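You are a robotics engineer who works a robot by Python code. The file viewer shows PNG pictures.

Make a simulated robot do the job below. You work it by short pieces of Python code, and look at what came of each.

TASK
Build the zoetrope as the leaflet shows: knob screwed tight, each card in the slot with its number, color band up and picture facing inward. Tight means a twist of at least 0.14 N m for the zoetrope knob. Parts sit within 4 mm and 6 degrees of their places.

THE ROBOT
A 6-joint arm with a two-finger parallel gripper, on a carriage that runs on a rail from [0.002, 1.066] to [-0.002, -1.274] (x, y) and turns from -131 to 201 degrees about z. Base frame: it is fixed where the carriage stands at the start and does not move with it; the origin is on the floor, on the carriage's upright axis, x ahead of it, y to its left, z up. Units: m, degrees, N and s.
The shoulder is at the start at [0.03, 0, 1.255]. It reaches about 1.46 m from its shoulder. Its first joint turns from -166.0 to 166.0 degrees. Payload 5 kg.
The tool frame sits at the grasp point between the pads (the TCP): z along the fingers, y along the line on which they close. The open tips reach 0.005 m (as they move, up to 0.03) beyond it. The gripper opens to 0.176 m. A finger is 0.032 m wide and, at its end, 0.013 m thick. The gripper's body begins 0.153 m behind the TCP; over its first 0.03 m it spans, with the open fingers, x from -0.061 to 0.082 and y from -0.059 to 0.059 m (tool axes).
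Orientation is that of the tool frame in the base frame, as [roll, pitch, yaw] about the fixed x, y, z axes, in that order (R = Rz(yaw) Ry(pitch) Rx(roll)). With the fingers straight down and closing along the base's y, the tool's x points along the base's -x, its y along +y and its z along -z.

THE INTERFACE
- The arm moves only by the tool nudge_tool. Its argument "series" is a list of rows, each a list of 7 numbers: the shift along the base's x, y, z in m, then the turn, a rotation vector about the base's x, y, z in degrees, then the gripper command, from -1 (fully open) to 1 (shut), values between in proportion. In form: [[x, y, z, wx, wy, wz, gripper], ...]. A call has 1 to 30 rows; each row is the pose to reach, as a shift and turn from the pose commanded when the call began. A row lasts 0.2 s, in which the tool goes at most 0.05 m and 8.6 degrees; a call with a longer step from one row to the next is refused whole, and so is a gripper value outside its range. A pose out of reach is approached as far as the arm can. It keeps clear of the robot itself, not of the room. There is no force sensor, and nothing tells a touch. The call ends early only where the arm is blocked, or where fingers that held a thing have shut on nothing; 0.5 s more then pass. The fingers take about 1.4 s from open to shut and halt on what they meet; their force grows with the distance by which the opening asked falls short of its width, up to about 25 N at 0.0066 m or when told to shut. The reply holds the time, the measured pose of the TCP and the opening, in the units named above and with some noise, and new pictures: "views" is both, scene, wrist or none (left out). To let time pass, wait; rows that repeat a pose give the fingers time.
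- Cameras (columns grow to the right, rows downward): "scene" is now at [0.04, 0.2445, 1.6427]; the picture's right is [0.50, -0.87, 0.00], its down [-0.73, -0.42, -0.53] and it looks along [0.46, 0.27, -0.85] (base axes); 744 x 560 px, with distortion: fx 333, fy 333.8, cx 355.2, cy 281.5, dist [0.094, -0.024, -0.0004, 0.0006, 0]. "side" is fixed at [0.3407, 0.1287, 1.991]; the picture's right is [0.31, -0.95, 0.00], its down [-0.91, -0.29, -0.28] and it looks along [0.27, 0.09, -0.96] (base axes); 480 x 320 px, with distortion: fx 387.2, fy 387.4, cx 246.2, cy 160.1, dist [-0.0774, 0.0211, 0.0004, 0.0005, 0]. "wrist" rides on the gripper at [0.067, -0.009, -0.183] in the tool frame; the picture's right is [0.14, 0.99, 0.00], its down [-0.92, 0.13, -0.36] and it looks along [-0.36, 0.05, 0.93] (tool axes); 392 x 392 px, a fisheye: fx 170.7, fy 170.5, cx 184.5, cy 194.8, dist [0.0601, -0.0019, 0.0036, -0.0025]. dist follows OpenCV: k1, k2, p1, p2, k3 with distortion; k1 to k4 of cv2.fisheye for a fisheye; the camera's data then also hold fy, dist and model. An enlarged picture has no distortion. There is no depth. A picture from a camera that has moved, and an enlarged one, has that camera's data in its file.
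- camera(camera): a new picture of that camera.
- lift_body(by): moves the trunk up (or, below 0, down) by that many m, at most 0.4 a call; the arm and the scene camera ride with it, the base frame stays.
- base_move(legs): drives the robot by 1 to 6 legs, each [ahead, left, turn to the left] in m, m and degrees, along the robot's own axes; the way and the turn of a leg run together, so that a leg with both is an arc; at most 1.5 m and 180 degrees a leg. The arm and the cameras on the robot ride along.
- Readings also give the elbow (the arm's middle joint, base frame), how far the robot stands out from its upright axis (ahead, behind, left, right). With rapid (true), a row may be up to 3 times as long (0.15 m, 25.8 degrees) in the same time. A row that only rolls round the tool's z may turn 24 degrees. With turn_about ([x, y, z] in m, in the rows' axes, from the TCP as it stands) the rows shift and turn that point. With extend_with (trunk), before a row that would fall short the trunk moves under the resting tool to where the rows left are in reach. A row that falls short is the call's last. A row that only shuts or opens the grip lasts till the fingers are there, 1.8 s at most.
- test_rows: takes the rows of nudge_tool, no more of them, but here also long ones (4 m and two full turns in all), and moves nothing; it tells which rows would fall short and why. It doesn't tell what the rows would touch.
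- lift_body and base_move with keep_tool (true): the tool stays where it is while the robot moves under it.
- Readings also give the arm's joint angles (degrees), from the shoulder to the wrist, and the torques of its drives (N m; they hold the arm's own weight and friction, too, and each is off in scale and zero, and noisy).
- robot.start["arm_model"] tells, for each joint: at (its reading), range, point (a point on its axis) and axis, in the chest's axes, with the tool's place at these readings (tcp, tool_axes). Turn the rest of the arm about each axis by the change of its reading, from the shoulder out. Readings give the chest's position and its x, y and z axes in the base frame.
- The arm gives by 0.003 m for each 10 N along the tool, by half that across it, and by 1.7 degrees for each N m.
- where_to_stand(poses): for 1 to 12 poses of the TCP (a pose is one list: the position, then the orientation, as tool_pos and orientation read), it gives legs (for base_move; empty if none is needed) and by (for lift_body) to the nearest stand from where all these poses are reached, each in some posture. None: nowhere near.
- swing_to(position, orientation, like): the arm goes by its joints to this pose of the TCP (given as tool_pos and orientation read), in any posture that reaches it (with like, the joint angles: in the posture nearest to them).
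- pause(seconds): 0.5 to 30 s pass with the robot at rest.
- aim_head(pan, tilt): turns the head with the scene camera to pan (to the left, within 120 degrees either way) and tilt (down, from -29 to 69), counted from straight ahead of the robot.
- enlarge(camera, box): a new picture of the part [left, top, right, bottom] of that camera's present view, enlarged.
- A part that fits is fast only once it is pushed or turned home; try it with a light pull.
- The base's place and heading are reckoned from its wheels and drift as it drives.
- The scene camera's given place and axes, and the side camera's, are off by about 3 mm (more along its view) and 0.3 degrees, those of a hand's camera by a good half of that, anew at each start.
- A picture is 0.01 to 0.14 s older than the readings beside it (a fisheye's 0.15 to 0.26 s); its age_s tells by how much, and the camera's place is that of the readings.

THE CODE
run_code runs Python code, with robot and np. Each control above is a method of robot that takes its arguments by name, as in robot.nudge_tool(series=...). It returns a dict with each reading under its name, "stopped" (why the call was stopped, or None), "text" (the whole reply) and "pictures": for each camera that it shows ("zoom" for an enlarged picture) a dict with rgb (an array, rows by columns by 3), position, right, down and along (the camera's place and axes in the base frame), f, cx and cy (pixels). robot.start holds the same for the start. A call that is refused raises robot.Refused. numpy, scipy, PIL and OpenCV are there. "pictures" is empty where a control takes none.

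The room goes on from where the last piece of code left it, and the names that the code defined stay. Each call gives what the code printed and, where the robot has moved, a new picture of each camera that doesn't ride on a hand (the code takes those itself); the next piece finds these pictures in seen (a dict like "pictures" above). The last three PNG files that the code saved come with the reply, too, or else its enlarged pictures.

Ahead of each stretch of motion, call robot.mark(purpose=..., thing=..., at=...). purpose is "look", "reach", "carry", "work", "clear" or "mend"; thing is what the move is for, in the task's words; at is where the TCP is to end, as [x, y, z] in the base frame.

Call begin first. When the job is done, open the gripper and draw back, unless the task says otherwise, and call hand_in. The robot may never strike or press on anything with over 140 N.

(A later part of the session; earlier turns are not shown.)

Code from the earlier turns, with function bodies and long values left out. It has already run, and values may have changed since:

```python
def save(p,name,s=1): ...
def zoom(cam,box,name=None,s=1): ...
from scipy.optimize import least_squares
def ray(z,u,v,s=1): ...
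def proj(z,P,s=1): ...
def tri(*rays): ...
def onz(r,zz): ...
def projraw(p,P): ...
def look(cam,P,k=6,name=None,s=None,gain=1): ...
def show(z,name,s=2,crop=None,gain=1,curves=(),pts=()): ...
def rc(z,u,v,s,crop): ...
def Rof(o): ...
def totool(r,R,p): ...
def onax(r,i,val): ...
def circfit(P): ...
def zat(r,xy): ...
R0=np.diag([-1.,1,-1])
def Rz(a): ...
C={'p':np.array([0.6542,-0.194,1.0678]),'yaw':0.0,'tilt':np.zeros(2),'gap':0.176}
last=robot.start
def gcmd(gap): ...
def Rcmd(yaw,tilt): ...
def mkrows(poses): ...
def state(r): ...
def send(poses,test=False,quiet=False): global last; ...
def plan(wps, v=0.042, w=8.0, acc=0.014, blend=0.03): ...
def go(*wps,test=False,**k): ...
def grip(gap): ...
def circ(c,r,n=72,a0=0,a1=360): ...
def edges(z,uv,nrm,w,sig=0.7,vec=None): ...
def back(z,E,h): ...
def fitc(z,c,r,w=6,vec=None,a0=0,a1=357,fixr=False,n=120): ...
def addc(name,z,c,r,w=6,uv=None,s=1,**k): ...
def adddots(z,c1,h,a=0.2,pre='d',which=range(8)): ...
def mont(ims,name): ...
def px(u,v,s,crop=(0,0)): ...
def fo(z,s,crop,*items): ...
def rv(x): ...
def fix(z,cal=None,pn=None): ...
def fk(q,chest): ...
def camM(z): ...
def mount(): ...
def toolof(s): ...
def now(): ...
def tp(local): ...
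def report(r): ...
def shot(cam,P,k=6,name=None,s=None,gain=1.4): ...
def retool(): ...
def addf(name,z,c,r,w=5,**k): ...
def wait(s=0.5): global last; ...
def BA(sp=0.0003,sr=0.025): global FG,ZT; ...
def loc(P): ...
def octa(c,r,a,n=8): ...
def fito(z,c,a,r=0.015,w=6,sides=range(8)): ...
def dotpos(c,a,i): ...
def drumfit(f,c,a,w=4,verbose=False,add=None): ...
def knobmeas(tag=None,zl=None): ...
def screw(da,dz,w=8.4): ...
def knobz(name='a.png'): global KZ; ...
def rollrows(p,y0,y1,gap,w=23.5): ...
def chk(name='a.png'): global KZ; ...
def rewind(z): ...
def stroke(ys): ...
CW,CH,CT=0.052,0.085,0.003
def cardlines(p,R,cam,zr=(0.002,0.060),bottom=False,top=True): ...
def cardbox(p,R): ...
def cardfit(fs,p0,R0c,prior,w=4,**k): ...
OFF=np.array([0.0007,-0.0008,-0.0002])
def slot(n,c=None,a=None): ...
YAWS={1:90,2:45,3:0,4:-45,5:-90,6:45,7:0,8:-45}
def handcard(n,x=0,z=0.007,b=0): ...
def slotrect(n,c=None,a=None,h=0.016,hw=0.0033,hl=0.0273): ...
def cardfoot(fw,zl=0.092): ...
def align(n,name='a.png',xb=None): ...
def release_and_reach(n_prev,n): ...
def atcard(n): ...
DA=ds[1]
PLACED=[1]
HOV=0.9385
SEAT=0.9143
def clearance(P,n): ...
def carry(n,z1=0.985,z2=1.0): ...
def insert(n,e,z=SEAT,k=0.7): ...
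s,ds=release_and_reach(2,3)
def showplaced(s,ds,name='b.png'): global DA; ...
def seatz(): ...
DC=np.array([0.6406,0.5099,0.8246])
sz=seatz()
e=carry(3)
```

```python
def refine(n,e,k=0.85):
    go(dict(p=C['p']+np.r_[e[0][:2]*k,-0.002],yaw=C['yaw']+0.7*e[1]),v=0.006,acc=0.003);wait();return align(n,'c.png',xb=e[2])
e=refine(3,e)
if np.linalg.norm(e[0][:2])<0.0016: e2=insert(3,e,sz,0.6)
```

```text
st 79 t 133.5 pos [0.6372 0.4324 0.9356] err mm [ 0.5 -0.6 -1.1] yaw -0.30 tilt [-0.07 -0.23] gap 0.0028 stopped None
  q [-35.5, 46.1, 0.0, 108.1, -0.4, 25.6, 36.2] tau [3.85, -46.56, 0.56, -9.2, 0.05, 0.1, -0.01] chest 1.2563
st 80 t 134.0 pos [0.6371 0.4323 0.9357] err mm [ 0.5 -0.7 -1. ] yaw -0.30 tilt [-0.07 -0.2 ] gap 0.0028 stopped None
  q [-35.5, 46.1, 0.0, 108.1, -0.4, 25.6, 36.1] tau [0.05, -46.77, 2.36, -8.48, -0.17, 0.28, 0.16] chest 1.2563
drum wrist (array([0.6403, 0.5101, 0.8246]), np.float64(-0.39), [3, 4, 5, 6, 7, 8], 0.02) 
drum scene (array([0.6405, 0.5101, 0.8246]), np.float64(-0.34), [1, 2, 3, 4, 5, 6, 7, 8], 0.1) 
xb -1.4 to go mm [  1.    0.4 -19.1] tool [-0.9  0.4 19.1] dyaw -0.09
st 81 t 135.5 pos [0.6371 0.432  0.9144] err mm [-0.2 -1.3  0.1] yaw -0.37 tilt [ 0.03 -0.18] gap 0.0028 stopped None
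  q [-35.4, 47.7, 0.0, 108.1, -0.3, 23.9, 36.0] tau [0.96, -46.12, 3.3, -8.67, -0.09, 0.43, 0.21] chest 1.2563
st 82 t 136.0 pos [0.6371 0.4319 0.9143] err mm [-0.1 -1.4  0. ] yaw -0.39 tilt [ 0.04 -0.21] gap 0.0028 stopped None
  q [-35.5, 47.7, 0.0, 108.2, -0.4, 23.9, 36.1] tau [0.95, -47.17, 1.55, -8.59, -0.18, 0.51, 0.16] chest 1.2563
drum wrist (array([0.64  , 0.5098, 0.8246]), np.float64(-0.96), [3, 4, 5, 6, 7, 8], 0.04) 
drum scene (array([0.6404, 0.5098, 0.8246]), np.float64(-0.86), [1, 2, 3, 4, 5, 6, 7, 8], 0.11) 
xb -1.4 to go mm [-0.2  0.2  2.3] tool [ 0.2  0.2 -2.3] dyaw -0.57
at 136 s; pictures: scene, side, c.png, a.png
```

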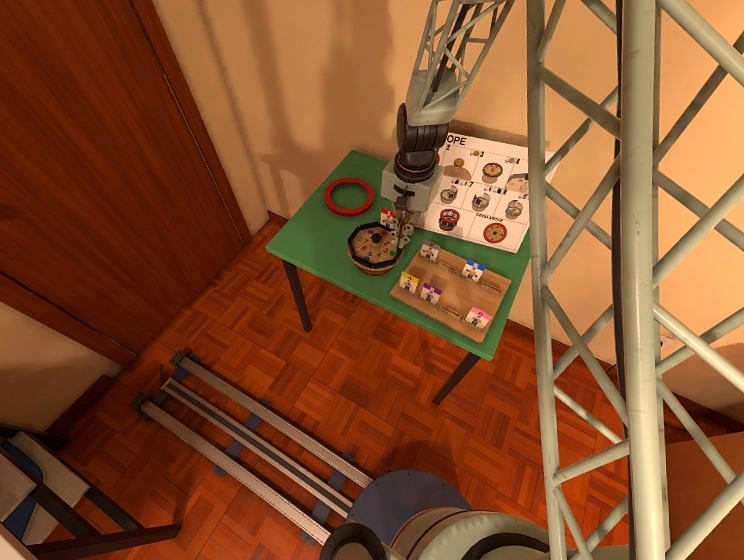

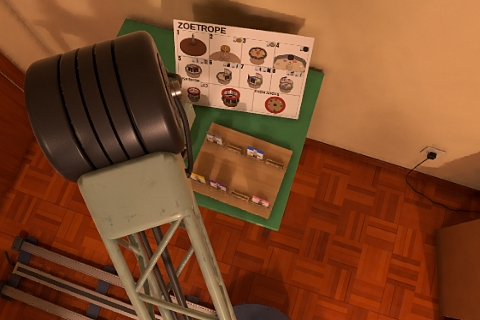

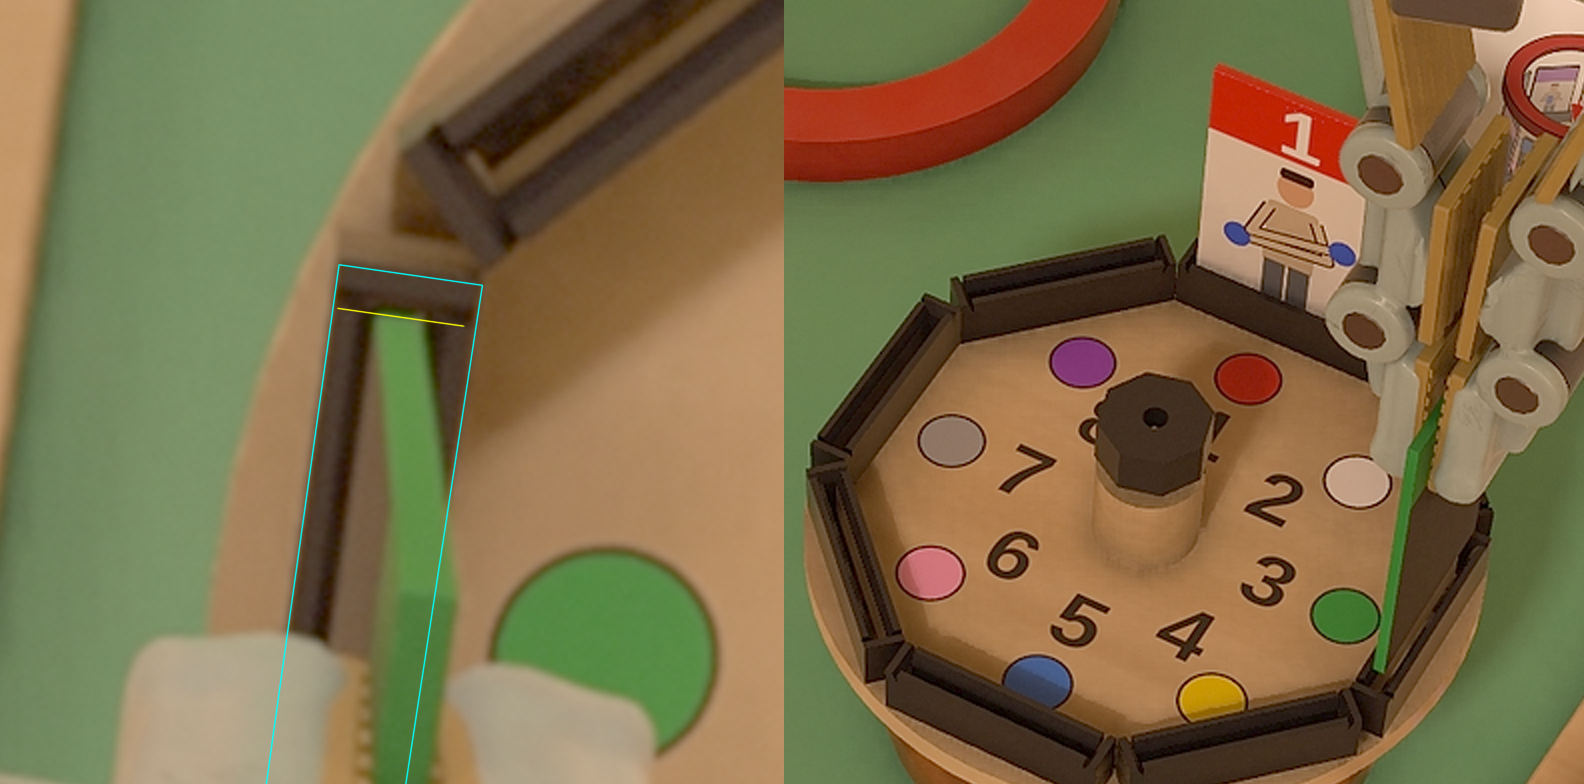

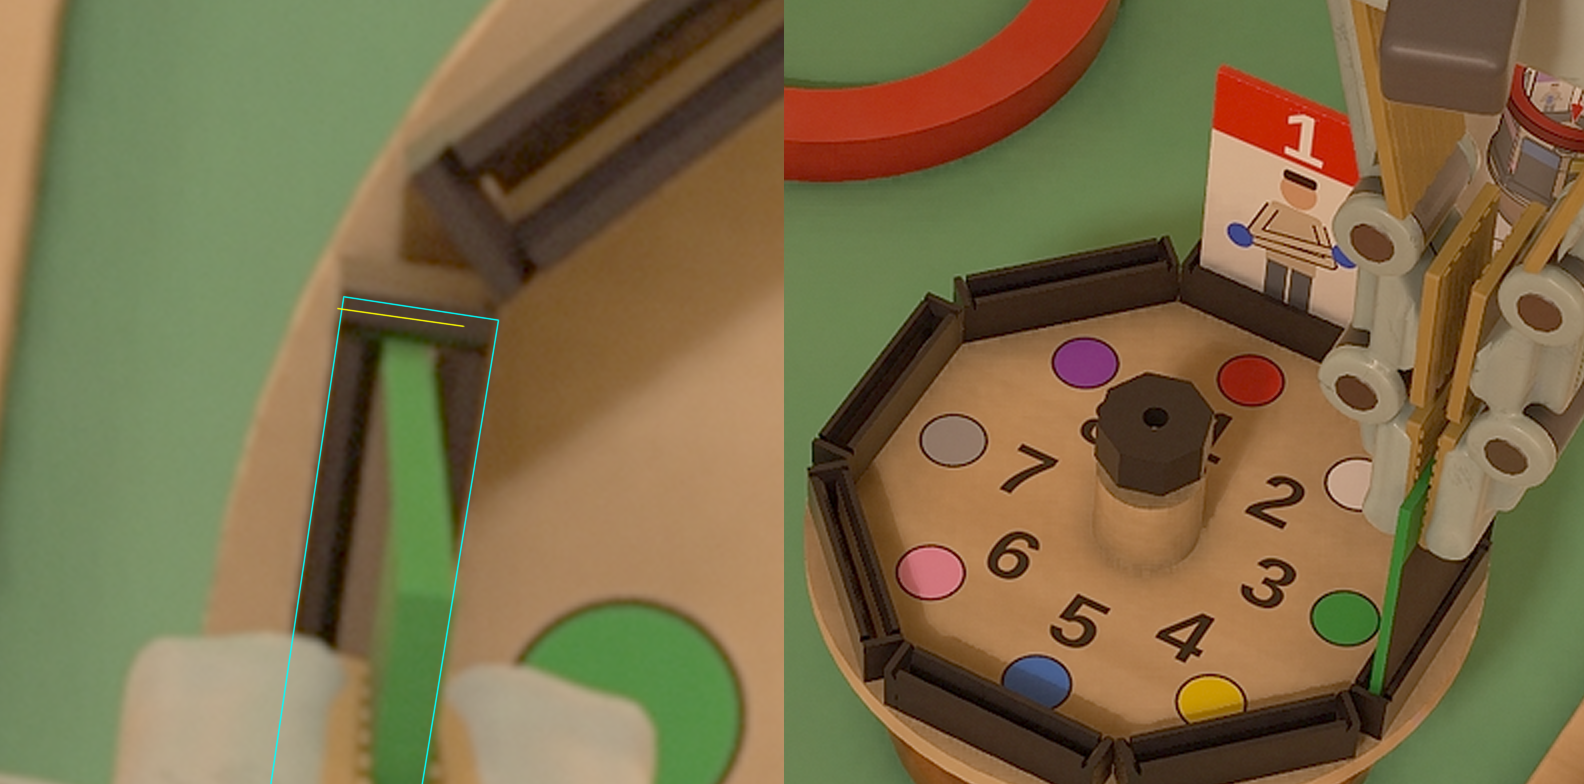

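```python
PLACED.append(3)
s,ds=release_and_reach(3,4);showplaced(s,ds)
```

```text
st 83 t 136.8 pos [0.6382 0.4326 0.914 ] err mm [ 0.9 -0.7 -0.3] yaw -0.28 tilt [ 0.04 -0.21] gap 0.022 stopped None
  q [-35.5, 47.7, 0.0, 108.2, -0.4, 23.9, 36.2] tau [-0.66, -48.81, 2.36, -8.85, -0.21, -0.04, -0.12] chest 1.2563
st 84 t 140.8 pos [0.5715 0.364  0.8615] err mm [ 0.4 -0.9 -0.2] yaw 86.89 tilt [-0.03  0.05] gap 0.022 stopped None
  q [-33.9, 49.0, 0.0, 120.1, 0.3, 10.9, -53.3] tau [-0.93, -46.05, 0.52, -4.75, 0.09, 0.13, 0.04] chest 1.2563
st 85 t 141.3 pos [0.5715 0.364  0.8617] err mm [ 0.4 -0.9 -0. ] yaw 86.87 tilt [-0.    0.02] gap 0.022 stopped None
  q [-33.9, 48.9, 0.0, 120.1, 0.3, 10.9, -53.3] tau [1.6, -46.67, 1.99, -2.9, 0.21, 0.09, 0.04] chest 1.2563
drum (array([0.6403, 0.51  , 0.8246]), np.float64(-1.18), [1, 2, 3, 4, 5, 6, 7, 8], 0.11)
at 141 s; pictures: scene, side, a.png, b.png
```

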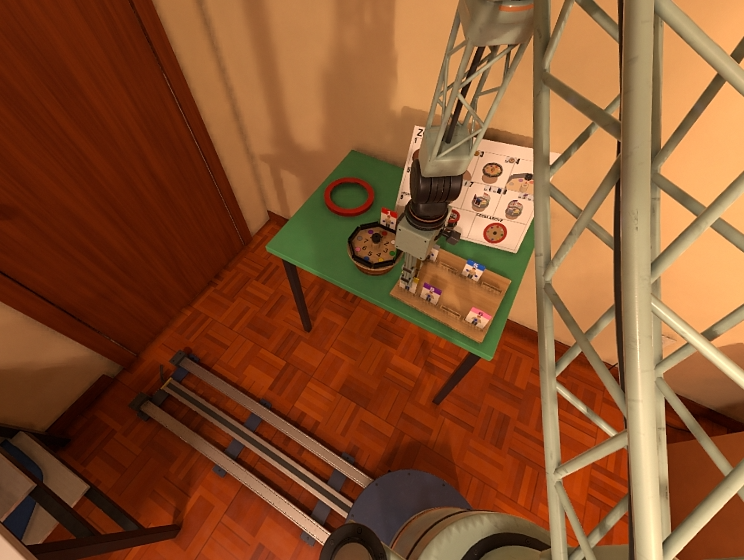

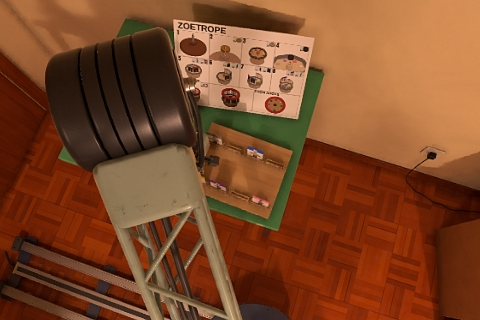

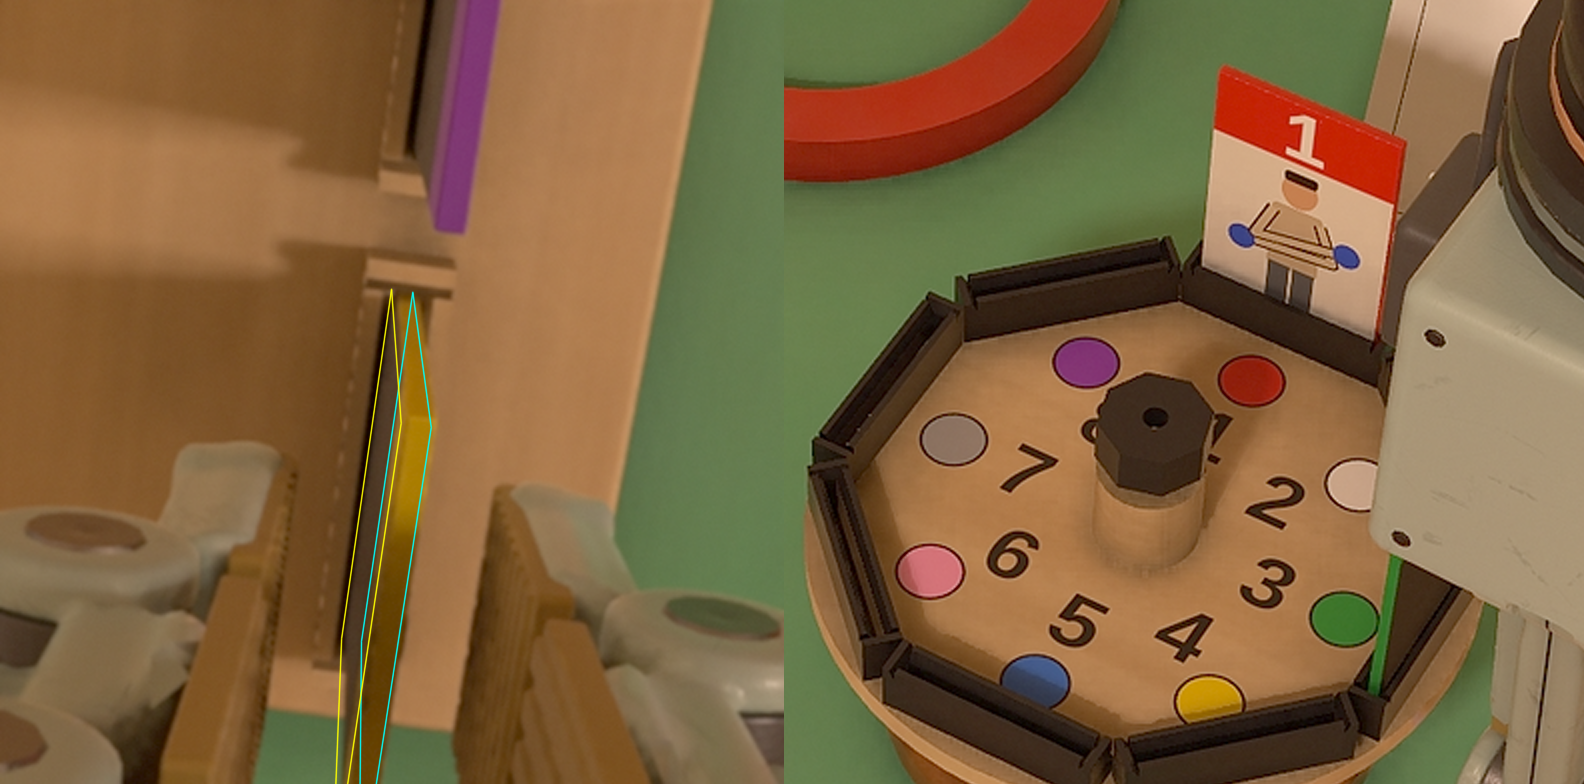

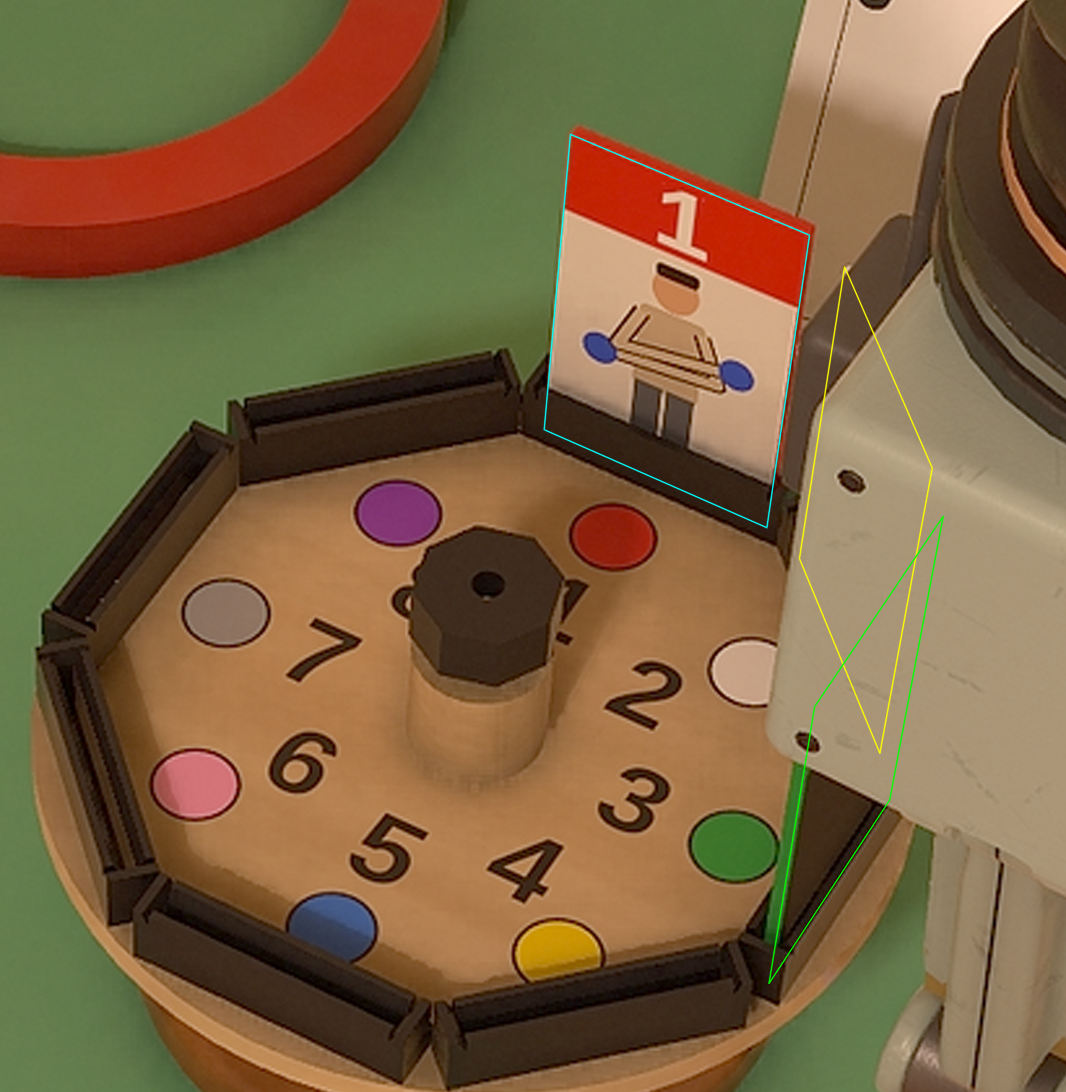

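```python
def carry(n,xo=0,z1=0.985,z2=1.0):
    grip(0.0);assert 0.002<last['finger_gap']<0.005
    h=np.r_[(slot(n)-Rz(YAWS[n]+DA)@R0@[xo,0,0])[:2],HOV]
    robot.mark(purpose='carry',thing='card %d'%n,at=[h[0],h[1],SEAT])
    for dz in np.arange(0,0.08,0.01):
        P=plan([dict(p=np.r_[C['p'][:2],z1+dz],blend=0.03),dict(p=np.r_[h[:2],z2+dz]-OFF,yaw=YAWS[n]+DA,blend=0.03),dict(p=h-OFF)],acc=0.012,w=8.4)
        c=clearance(P,n)
        if c>0.0085: break
    print('dz',dz,'clear',c,len(P));assert c>0.0085 and len(P)<=30
    send(P);wait();return align(n)
DC=np.array([0.6405,0.5100,0.8246])
sz=seatz();e=carry(4,0.0008)
```

```text
st 86 t 142.0 pos [0.5715 0.364  0.8617] err mm [ 0.4 -0.9 -0. ] yaw 86.87 tilt [-0.    0.02] gap 0.0026 stopped None
  q [-33.9, 48.9, 0.0, 120.1, 0.3, 10.9, -53.3] tau [0.88, -45.72, 0.92, -5.29, -0.06, 0.09, 0.36] chest 1.2563
dz 0.01 clear 0.008823372442903769 24
st 87 t 147.5 pos [0.5872 0.4545 0.9376] err mm [ 2.9 -1.9 -1.1] yaw -46.20 tilt [ 0.25 -0.24] gap 0.0026 stopped None
  q [-39.4, 44.7, 0.0, 112.0, -0.3, 23.0, 85.8] tau [-1.76, -45.18, 1.37, -8.13, -0.34, -0.16, 0.14] chest 1.2563
st 88 t 148.0 pos [0.5863 0.4542 0.9384] err mm [ 2.  -2.3 -0.3] yaw -46.23 tilt [ 0.12 -0.17] gap 0.0026 stopped None
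  q [-39.4, 44.7, 0.0, 111.9, -0.4, 23.1, 86.0] tau [1.07, -47.95, 0.53, -10.46, 0.23, 0.05, -0.05] chest 1.2563
drum wrist (array([0.641 , 0.5086, 0.8246]), np.float64(-1.23), [1, 4, 5, 6, 7, 8], 0.17) 
drum scene (array([0.6404, 0.5099, 0.8246]), np.float64(-1.17), [5, 6, 7, 8], 0.07) 
xb 0.8 to go mm [ -1.1   0.  -21.8] tool [ 0.8 -0.9 21.8] dyaw 0.00
at 148 s; pictures: scene, side, a.png
```

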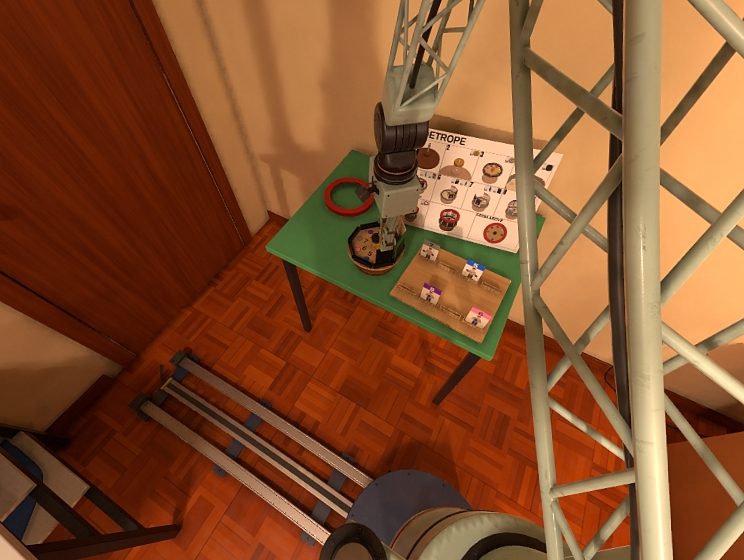

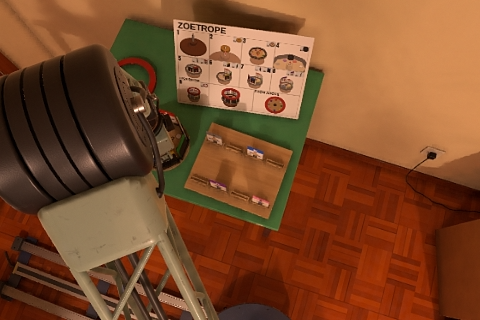

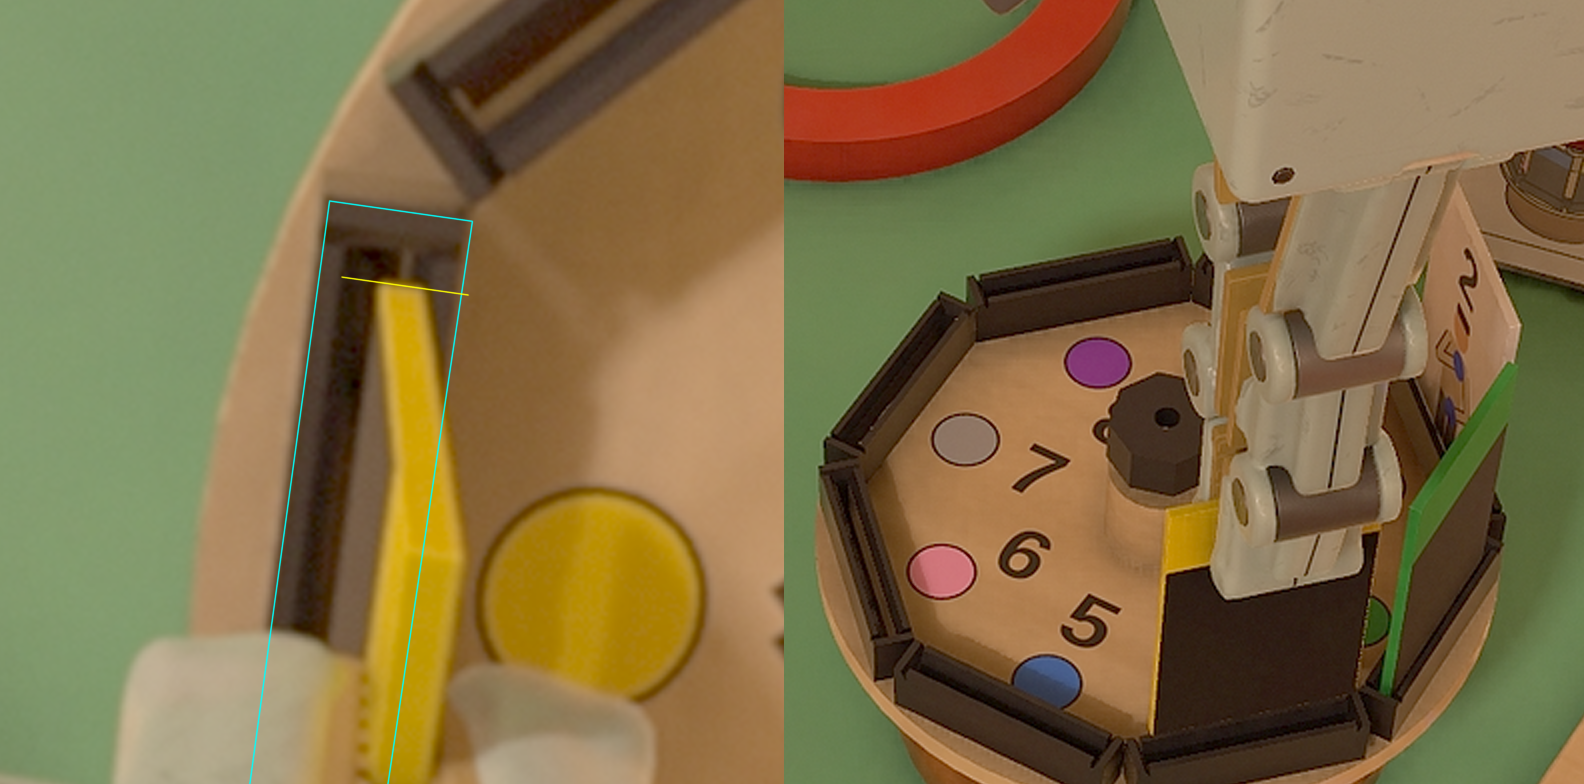

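```python
e=(e[0]+[-0.00025,-0.00025,0],e[1],e[2]);e2=insert(4,e,sz)
```

```text
st 89 t 149.3 pos [0.585  0.4556 0.9169] err mm [ 1.7 -0.6  1.1] yaw -46.30 tilt [ 0.16 -0.16] gap 0.0026 stopped None
  q [-39.5, 46.4, 0.0, 112.0, -0.4, 21.4, 86.1] tau [-0.72, -45.8, 3.31, -7.79, 0.04, -0.28, 0.14] chest 1.2563
st 90 t 149.8 pos [0.585  0.4555 0.9169] err mm [ 1.7 -0.7  1.1] yaw -46.29 tilt [ 0.17 -0.16] gap 0.0026 stopped None
  q [-39.5, 46.4, 0.0, 112.0, -0.4, 21.3, 86.1] tau [1.12, -46.96, 0.85, -8.18, 0.08, 0.19, 0.2] chest 1.2563
drum wrist (array([0.6415, 0.5095, 0.8246]), np.float64(-1.61), [1, 4, 5, 6, 7, 8], 0.16) 
drum scene (array([0.6403, 0.51  , 0.8246]), np.float64(-1.48), [5, 6, 7, 8], 0.08) 
xb 0.8 to go mm [ 0.4 -0.1 -0.3] tool [-0.4  0.2  0.3] dyaw -0.32
at 150 s; pictures: scene, side, a.png
```

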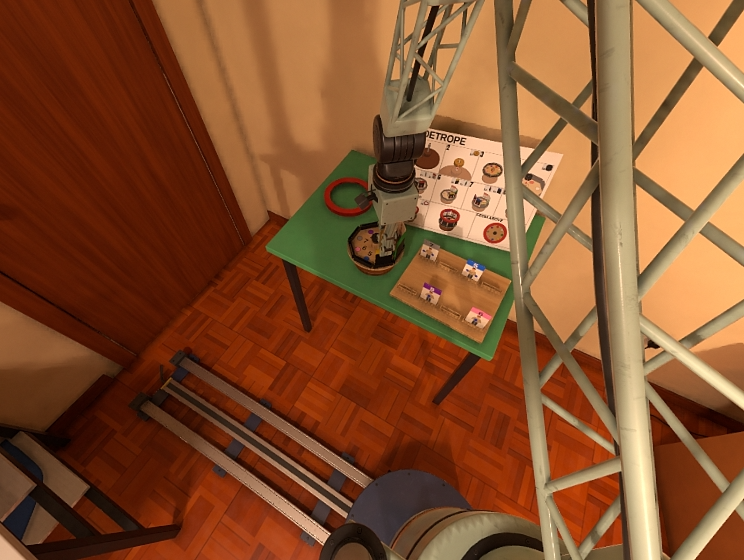

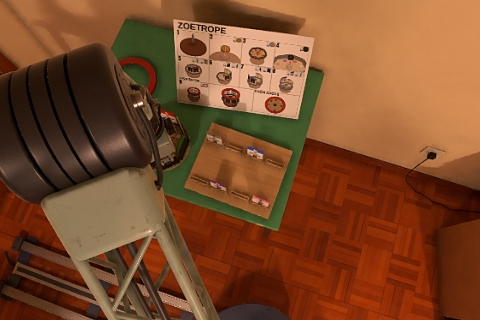

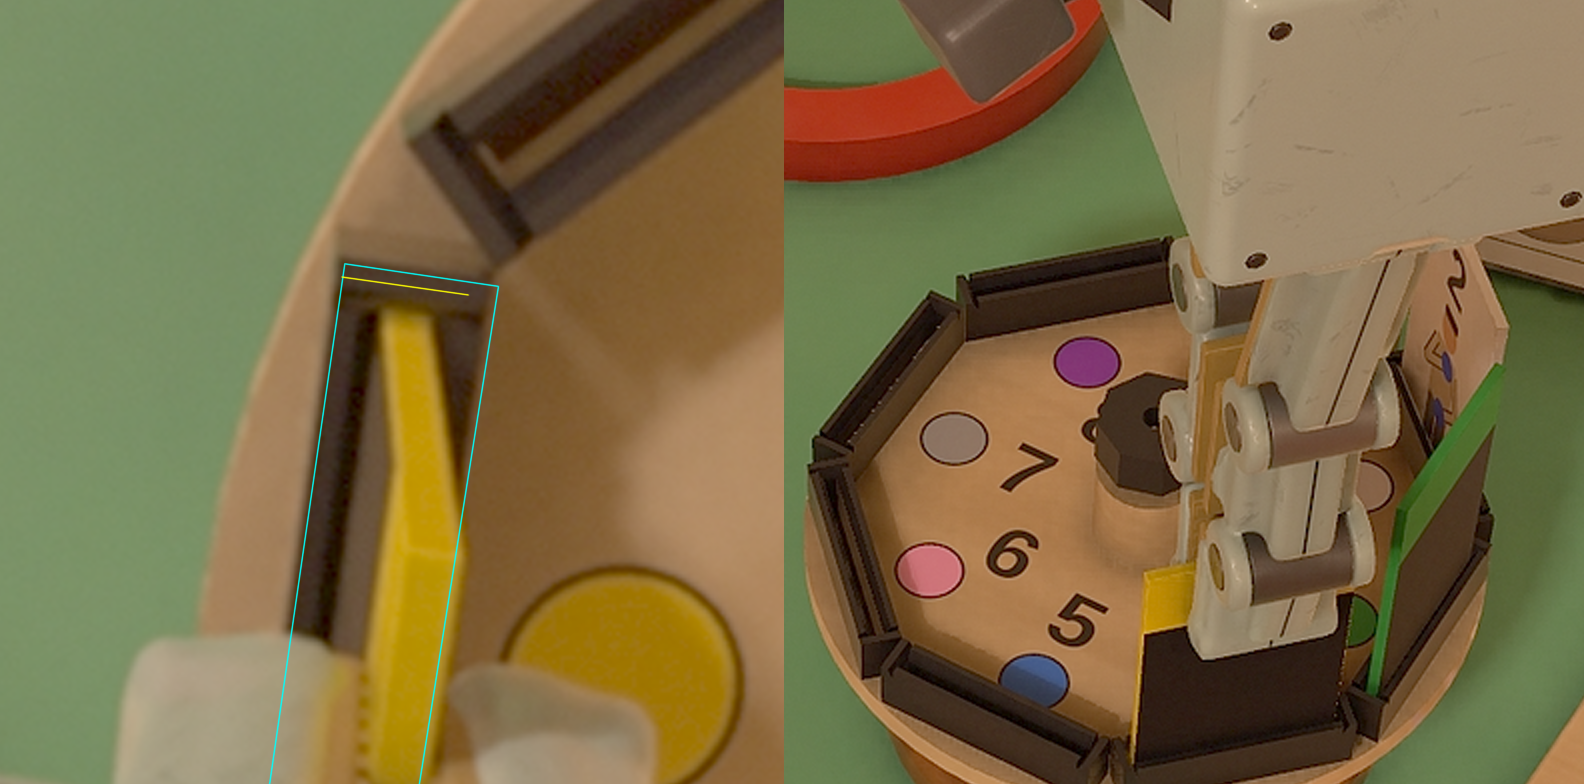

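```python
PLACED.append(4)
s,ds=release_and_reach(4,5);showplaced(s,ds)
```

```text
st 91 t 150.6 pos [0.5837 0.4558 0.916 ] err mm [ 0.4 -0.4  0.3] yaw -46.25 tilt [-0.09  0.02] gap 0.0219 stopped None
  q [-39.5, 46.6, 0.0, 111.8, -0.3, 21.7, 86.0] tau [0.08, -46.39, 1.73, -9.67, -0.06, 0.24, 0.07] chest 1.2563
st 92 t 155.5 pos [0.7053 0.2178 0.8609] err mm [ 1.3  0.1 -0.8] yaw 87.06 tilt [-0.19 -0.2 ] gap 0.0219 stopped None
  q [-17.9, 50.7, 0.0, 112.6, -0.6, 16.5, -68.7] tau [3.35, -47.34, 0.2, -9.19, -0.21, 0.0, 0.16] chest 1.2563
st 93 t 156.0 pos [0.7055 0.2174 0.8609] err mm [ 1.5 -0.3 -0.8] yaw 87.08 tilt [-0.2  -0.12] gap 0.0219 stopped None
  q [-17.9, 50.7, 0.0, 112.5, -0.5, 16.6, -68.8] tau [-0.16, -46.86, 0.92, -7.95, 0.0, 0.2, 0.28] chest 1.2563
drum (array([0.6403, 0.51  , 0.8246]), np.float64(-1.51), [1, 2, 5, 6, 7, 8], 0.1)
at 156 s; pictures: scene, side, a.png, b.png
```

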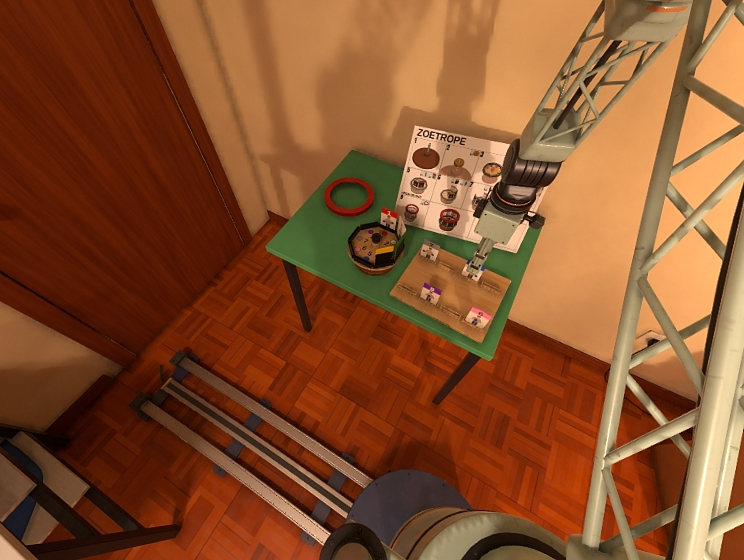

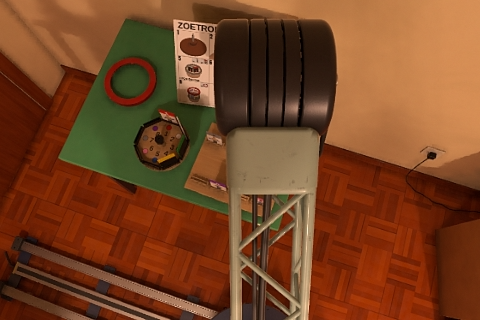

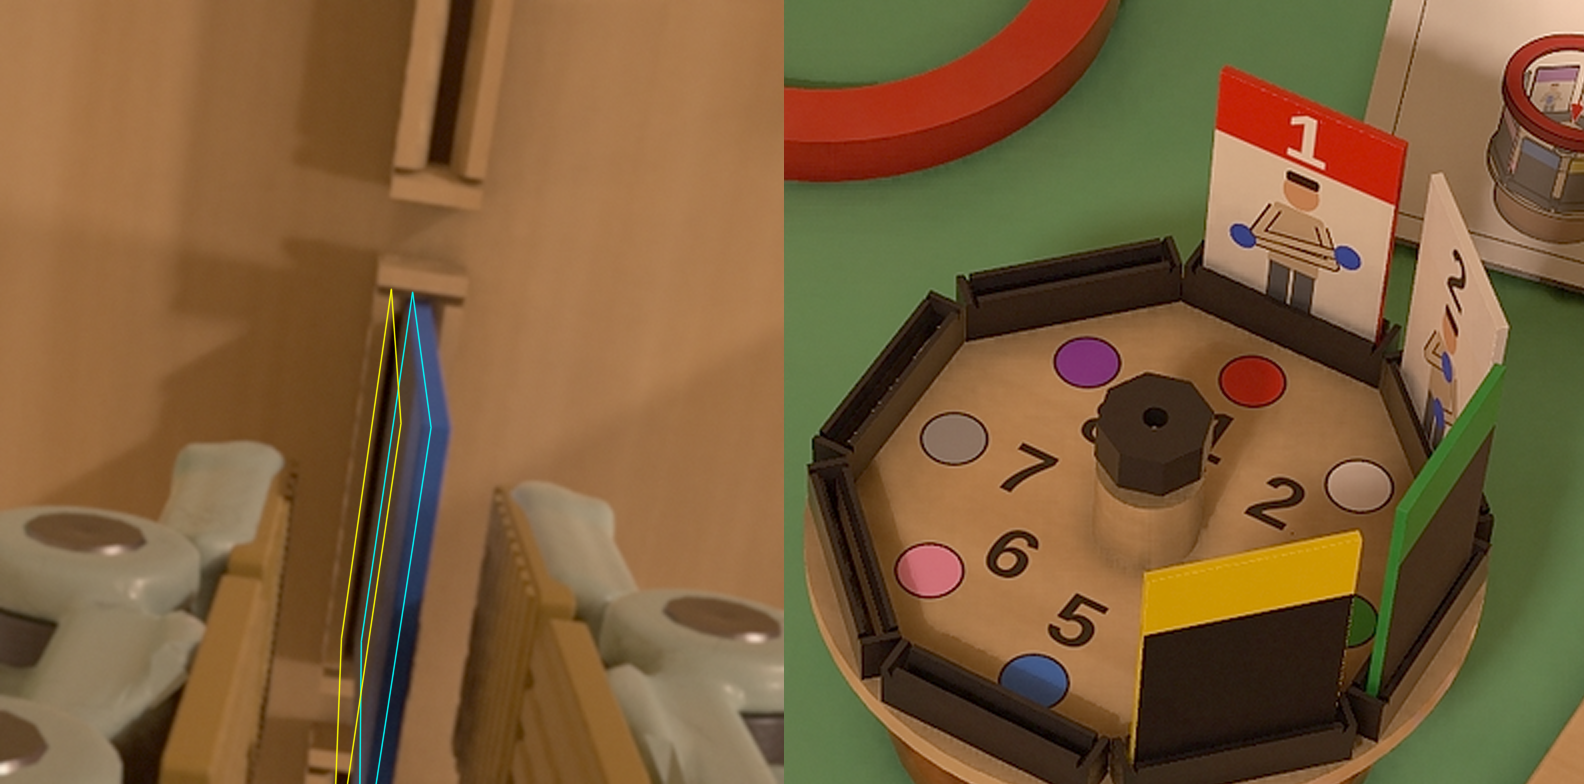

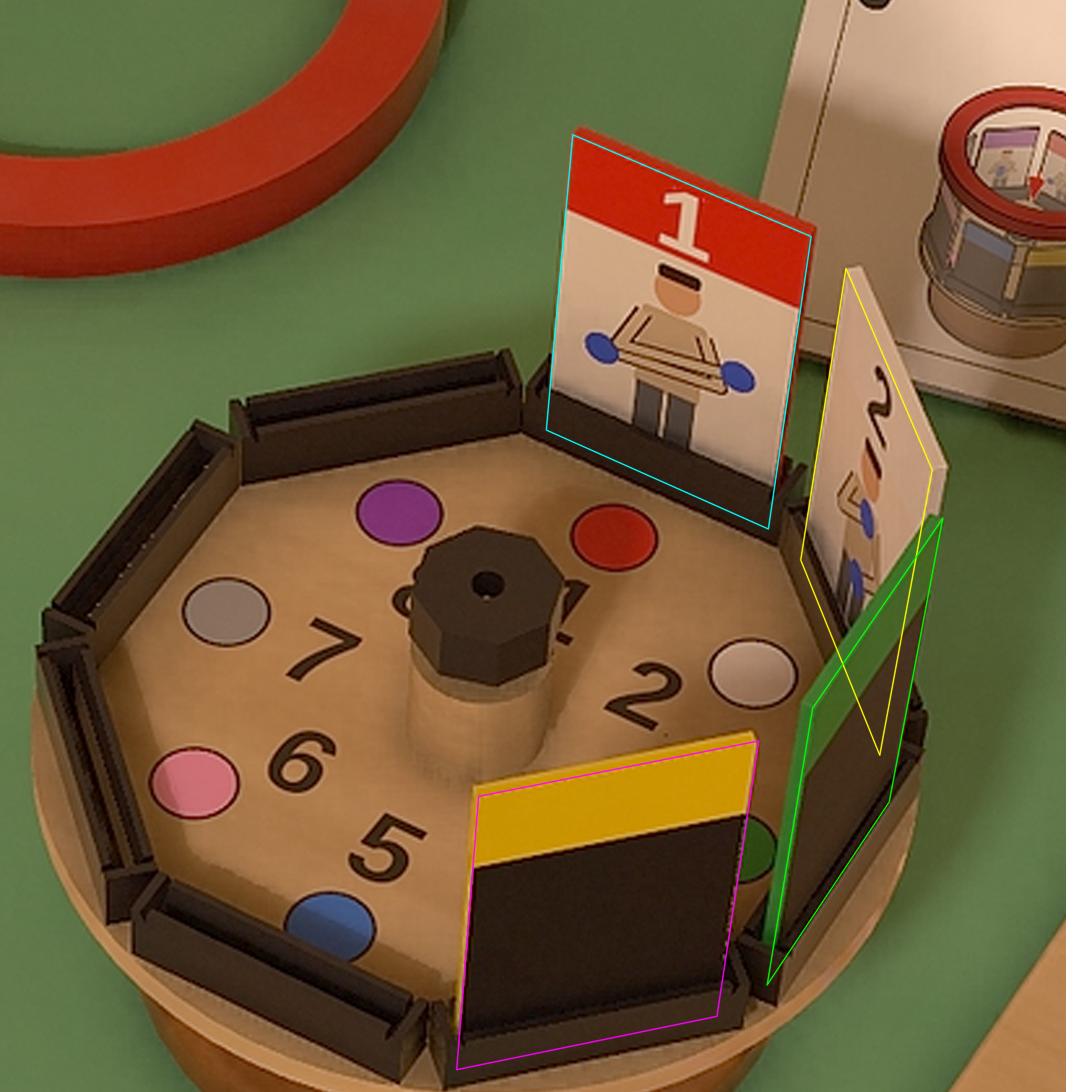

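```python
def carry(n,xo=0,yo=0,z1=0.985,z2=1.0):
    if yo:
        p=C['p']+Rz(C['yaw'])@R0@[0,yo,0];send([(p,C['yaw'],C['tilt'],0.014),(p,C['yaw'],C['tilt'],0.0)])
    else: grip(0.0)
    assert 0.002<last['finger_gap']<0.005
    return carry2(n,xo,z1,z2)
def carry2(n,xo,z1,z2):
    h=np.r_[(slot(n)-Rz(YAWS[n]+DA)@R0@[xo,0,0])[:2],HOV]
    robot.mark(purpose='carry',thing='card %d'%n,at=[h[0],h[1],SEAT])
    for dz in np.arange(0,0.08,0.01):
        P=plan([dict(p=np.r_[C['p'][:2],z1+dz/2],blend=0.03),dict(p=np.r_[h[:2],z2+dz]-OFF,yaw=YAWS[n]+DA,blend=0.03),dict(p=h-OFF)],acc=0.013,w=8.5)
        c=clearance(P,n)
        if c>0.009: break
    print('dz',dz,'clear',c,len(P));assert c>0.009 and len(P)<=30
    send(P);wait();return align(n)
DC=np.array([0.6404,0.5100,0.8246]);OFF=np.array([0.0012,-0.0007,-0.0002])
sz=seatz();e=carry(5,0,0.0014,0.96,1.025)
```

```text
st 94 t 157.0 pos [0.7036 0.2172 0.8622] err mm [ 1.  -0.5  0.5] yaw 87.06 tilt [-0.24 -0.13] gap 0.0027 stopped None
  q [-18.0, 50.7, 0.0, 112.7, -0.5, 16.5, -68.7] tau [0.77, -47.5, 2.0, -6.92, -0.08, 0.24, 0.24] chest 1.2563
dz 0.01 clear 0.01078738352528374 29
st 95 t 163.3 pos [0.5631 0.5121 0.9381] err mm [ 1.6 -0.7 -0.6] yaw -91.37 tilt [0.52 0.06] gap 0.0027 stopped None
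  q [-43.8, 45.7, 0.0, 109.0, 0.8, 25.1, 134.3] tau [-0.46, -47.69, 2.46, -9.77, -0.11, 0.04, 0.3] chest 1.2563
st 96 t 163.8 pos [0.5639 0.5117 0.938 ] err mm [ 2.4 -1.1 -0.7] yaw -91.34 tilt [ 0.14 -0.13] gap 0.0027 stopped None
  q [-43.9, 45.8, 0.0, 108.9, -0.1, 25.3, 135.2] tau [2.29, -49.21, 2.29, -10.42, 0.15, 0.32, 0.0] chest 1.2563
drum wrist (array([0.6425, 0.5077, 0.8246]), np.float64(-1.59), [1, 5, 6, 7, 8], 0.25) 
drum scene (array([0.6404, 0.51  , 0.8246]), np.float64(-1.51), [1, 2], 0.05) 
xb 0.2 to go mm [  0.8  -2.3 -21.4] tool [-2.3  0.8 21.4] dyaw -0.25
at 164 s; pictures: scene, side, a.png
```

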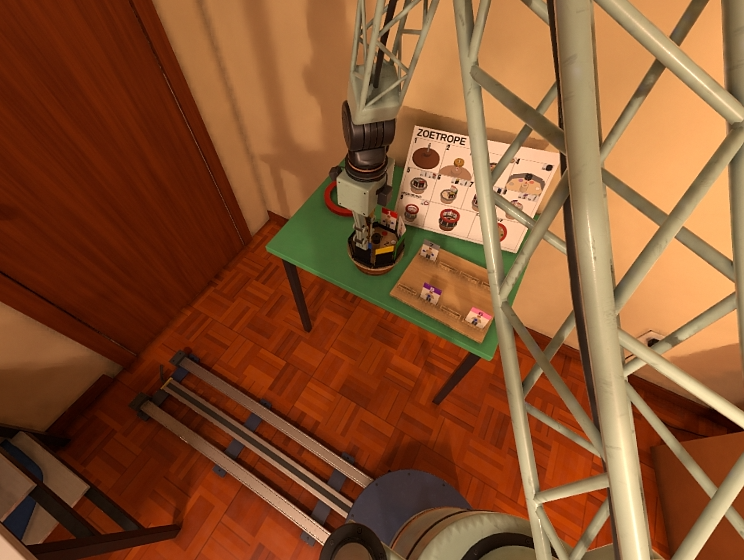

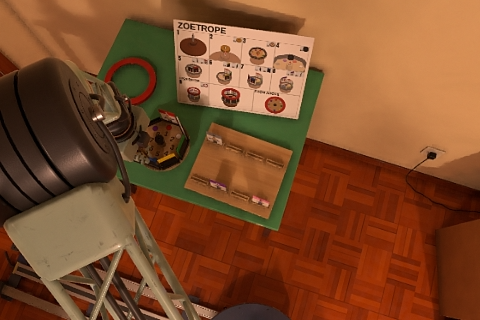

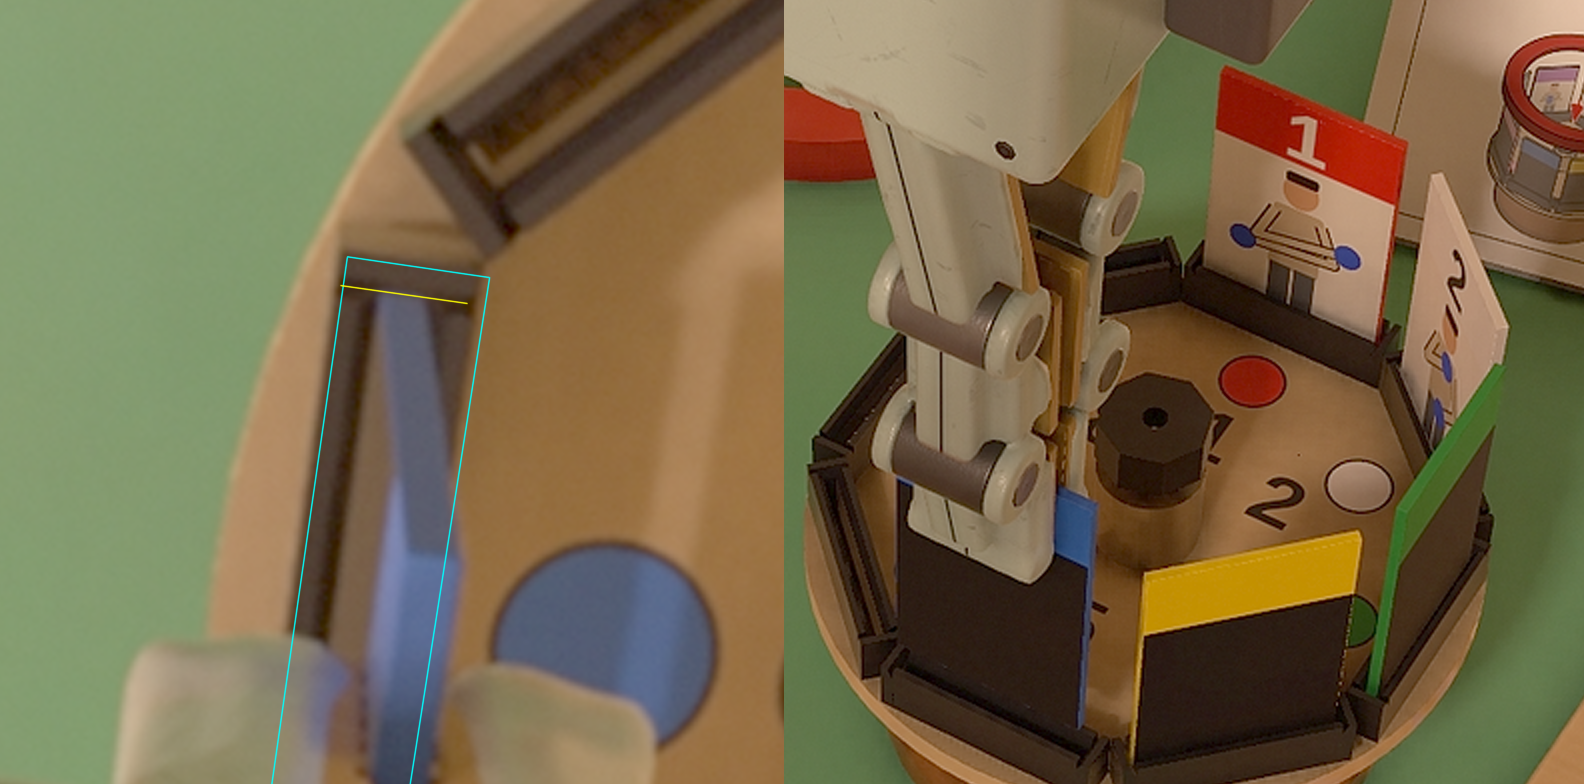

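```python
def drumfit(f,c,a,w=4,verbose=False):
    U=[];I=[]
    for i in range(1,9):
        P=dotpos(c,a,i);uv=proj(f,P);H,Wd=f['rgb'].shape[:2]
        if not(0<uv[0]<Wd and 0<uv[1]<H): continue
        try: cc,r,q=fitc(f,P,0.0091,w,vec=(0.7,0.6,0.3),n=60)
        except Exception: continue
        if verbose: print(i,cc,round(r*1000,2),q)
        if q>0.6 and abs(r-0.0092)<0.0005: U.append(proj(f,cc));I.append(i)
    if len(I)<2: return None
    U=np.array(U);zs=0.0015 if f['cam']=='wrist' else 0.00002
    def fn(x): return np.r_[np.ravel(proj(f,np.array([dotpos(x[:3],x[3],i) for i in I]))-U)/0.2,(x[2]-0.8246)/zs]
    s=least_squares(fn,[*c,a],x_scale=[.001,.001,.001,1],loss='soft_l1',f_scale=2)
    return s.x[:3],round(float(s.x[3]),2),I,round(float(np.sqrt((s.fun[:-1]**2).mean())*0.2),2)
e=align(5,'b.png')
e=refine(5,e,0.7)
if np.linalg.norm(e[0][:2])<0.0016: e2=insert(5,e,sz,0.6)
```

```text
drum wrist (array([0.642 , 0.5079, 0.8265]), -1.58, [1, 5, 6, 7, 8], 0.08) 
drum scene (array([0.6404, 0.51  , 0.8246]), -1.46, [1, 2], 0.09) 
xb 0.2 to go mm [  0.3  -2.  -19.5] tool [-2.1  0.3 19.5] dyaw -0.24
st 97 t 164.3 pos [0.5625 0.5096 0.9362] err mm [ 0.8 -1.7 -0.5] yaw -91.84 tilt [-0.07 -0.2 ] gap 0.0027 stopped None
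  q [-43.9, 45.8, 0.0, 109.1, -0.3, 25.0, 136.0] tau [-0.03, -48.03, 0.89, -8.07, -0.04, 0.07, 0.05] chest 1.2563
st 98 t 164.8 pos [0.5624 0.5097 0.9363] err mm [ 0.7 -1.6 -0.4] yaw -91.85 tilt [-0.11 -0.16] gap 0.0027 stopped None
  q [-43.9, 45.8, 0.0, 109.1, -0.3, 25.1, 136.0] tau [-1.18, -47.76, 0.5, -8.23, -0.08, 0.18, 0.02] chest 1.2563
drum wrist (array([0.6401, 0.5087, 0.8262]), -1.58, [1, 2, 5, 6, 7, 8], 0.04) 
drum scene (array([0.6403, 0.5098, 0.8246]), -1.45, [1, 2], 0.08) 
xb 0.2 to go mm [ -0.2   1.1 -18.1] tool [ 1.2 -0.2 18.1] dyaw 0.27
st 99 t 166.4 pos [0.5614 0.512  0.9148] err mm [-0.2  0.  -0.5] yaw -91.88 tilt [-0.06 -0.17] gap 0.0027 stopped None
  q [-44.0, 47.5, 0.0, 109.0, -0.5, 23.5, 136.3] tau [1.66, -47.03, 0.93, -6.78, 0.28, -0.11, -0.15] chest 1.2563
st 100 t 166.9 pos [0.5615 0.512  0.9147] err mm [-0.1 -0.  -0.5] yaw -91.86 tilt [-0.02 -0.14] gap 0.0027 stopped None
  q [-44.0, 47.5, 0.0, 109.0, -0.4, 23.5, 136.2] tau [-0.19, -46.97, 2.15, -9.57, 0.16, -0.19, 0.32] chest 1.2563
drum wrist (array([0.6394, 0.5094, 0.8249]), -1.98, [1, 2, 5, 6, 7, 8], 0.02) 
drum scene (array([0.6405, 0.5097, 0.8246]), -1.86, [1, 2], 0.08) 
xb 0.2 to go mm [ 0.1 -0.1  2.2] tool [-0.   0.1 -2.2] dyaw -0.12
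at 167 s; pictures: scene, side, b.png, c.png, a.png
```

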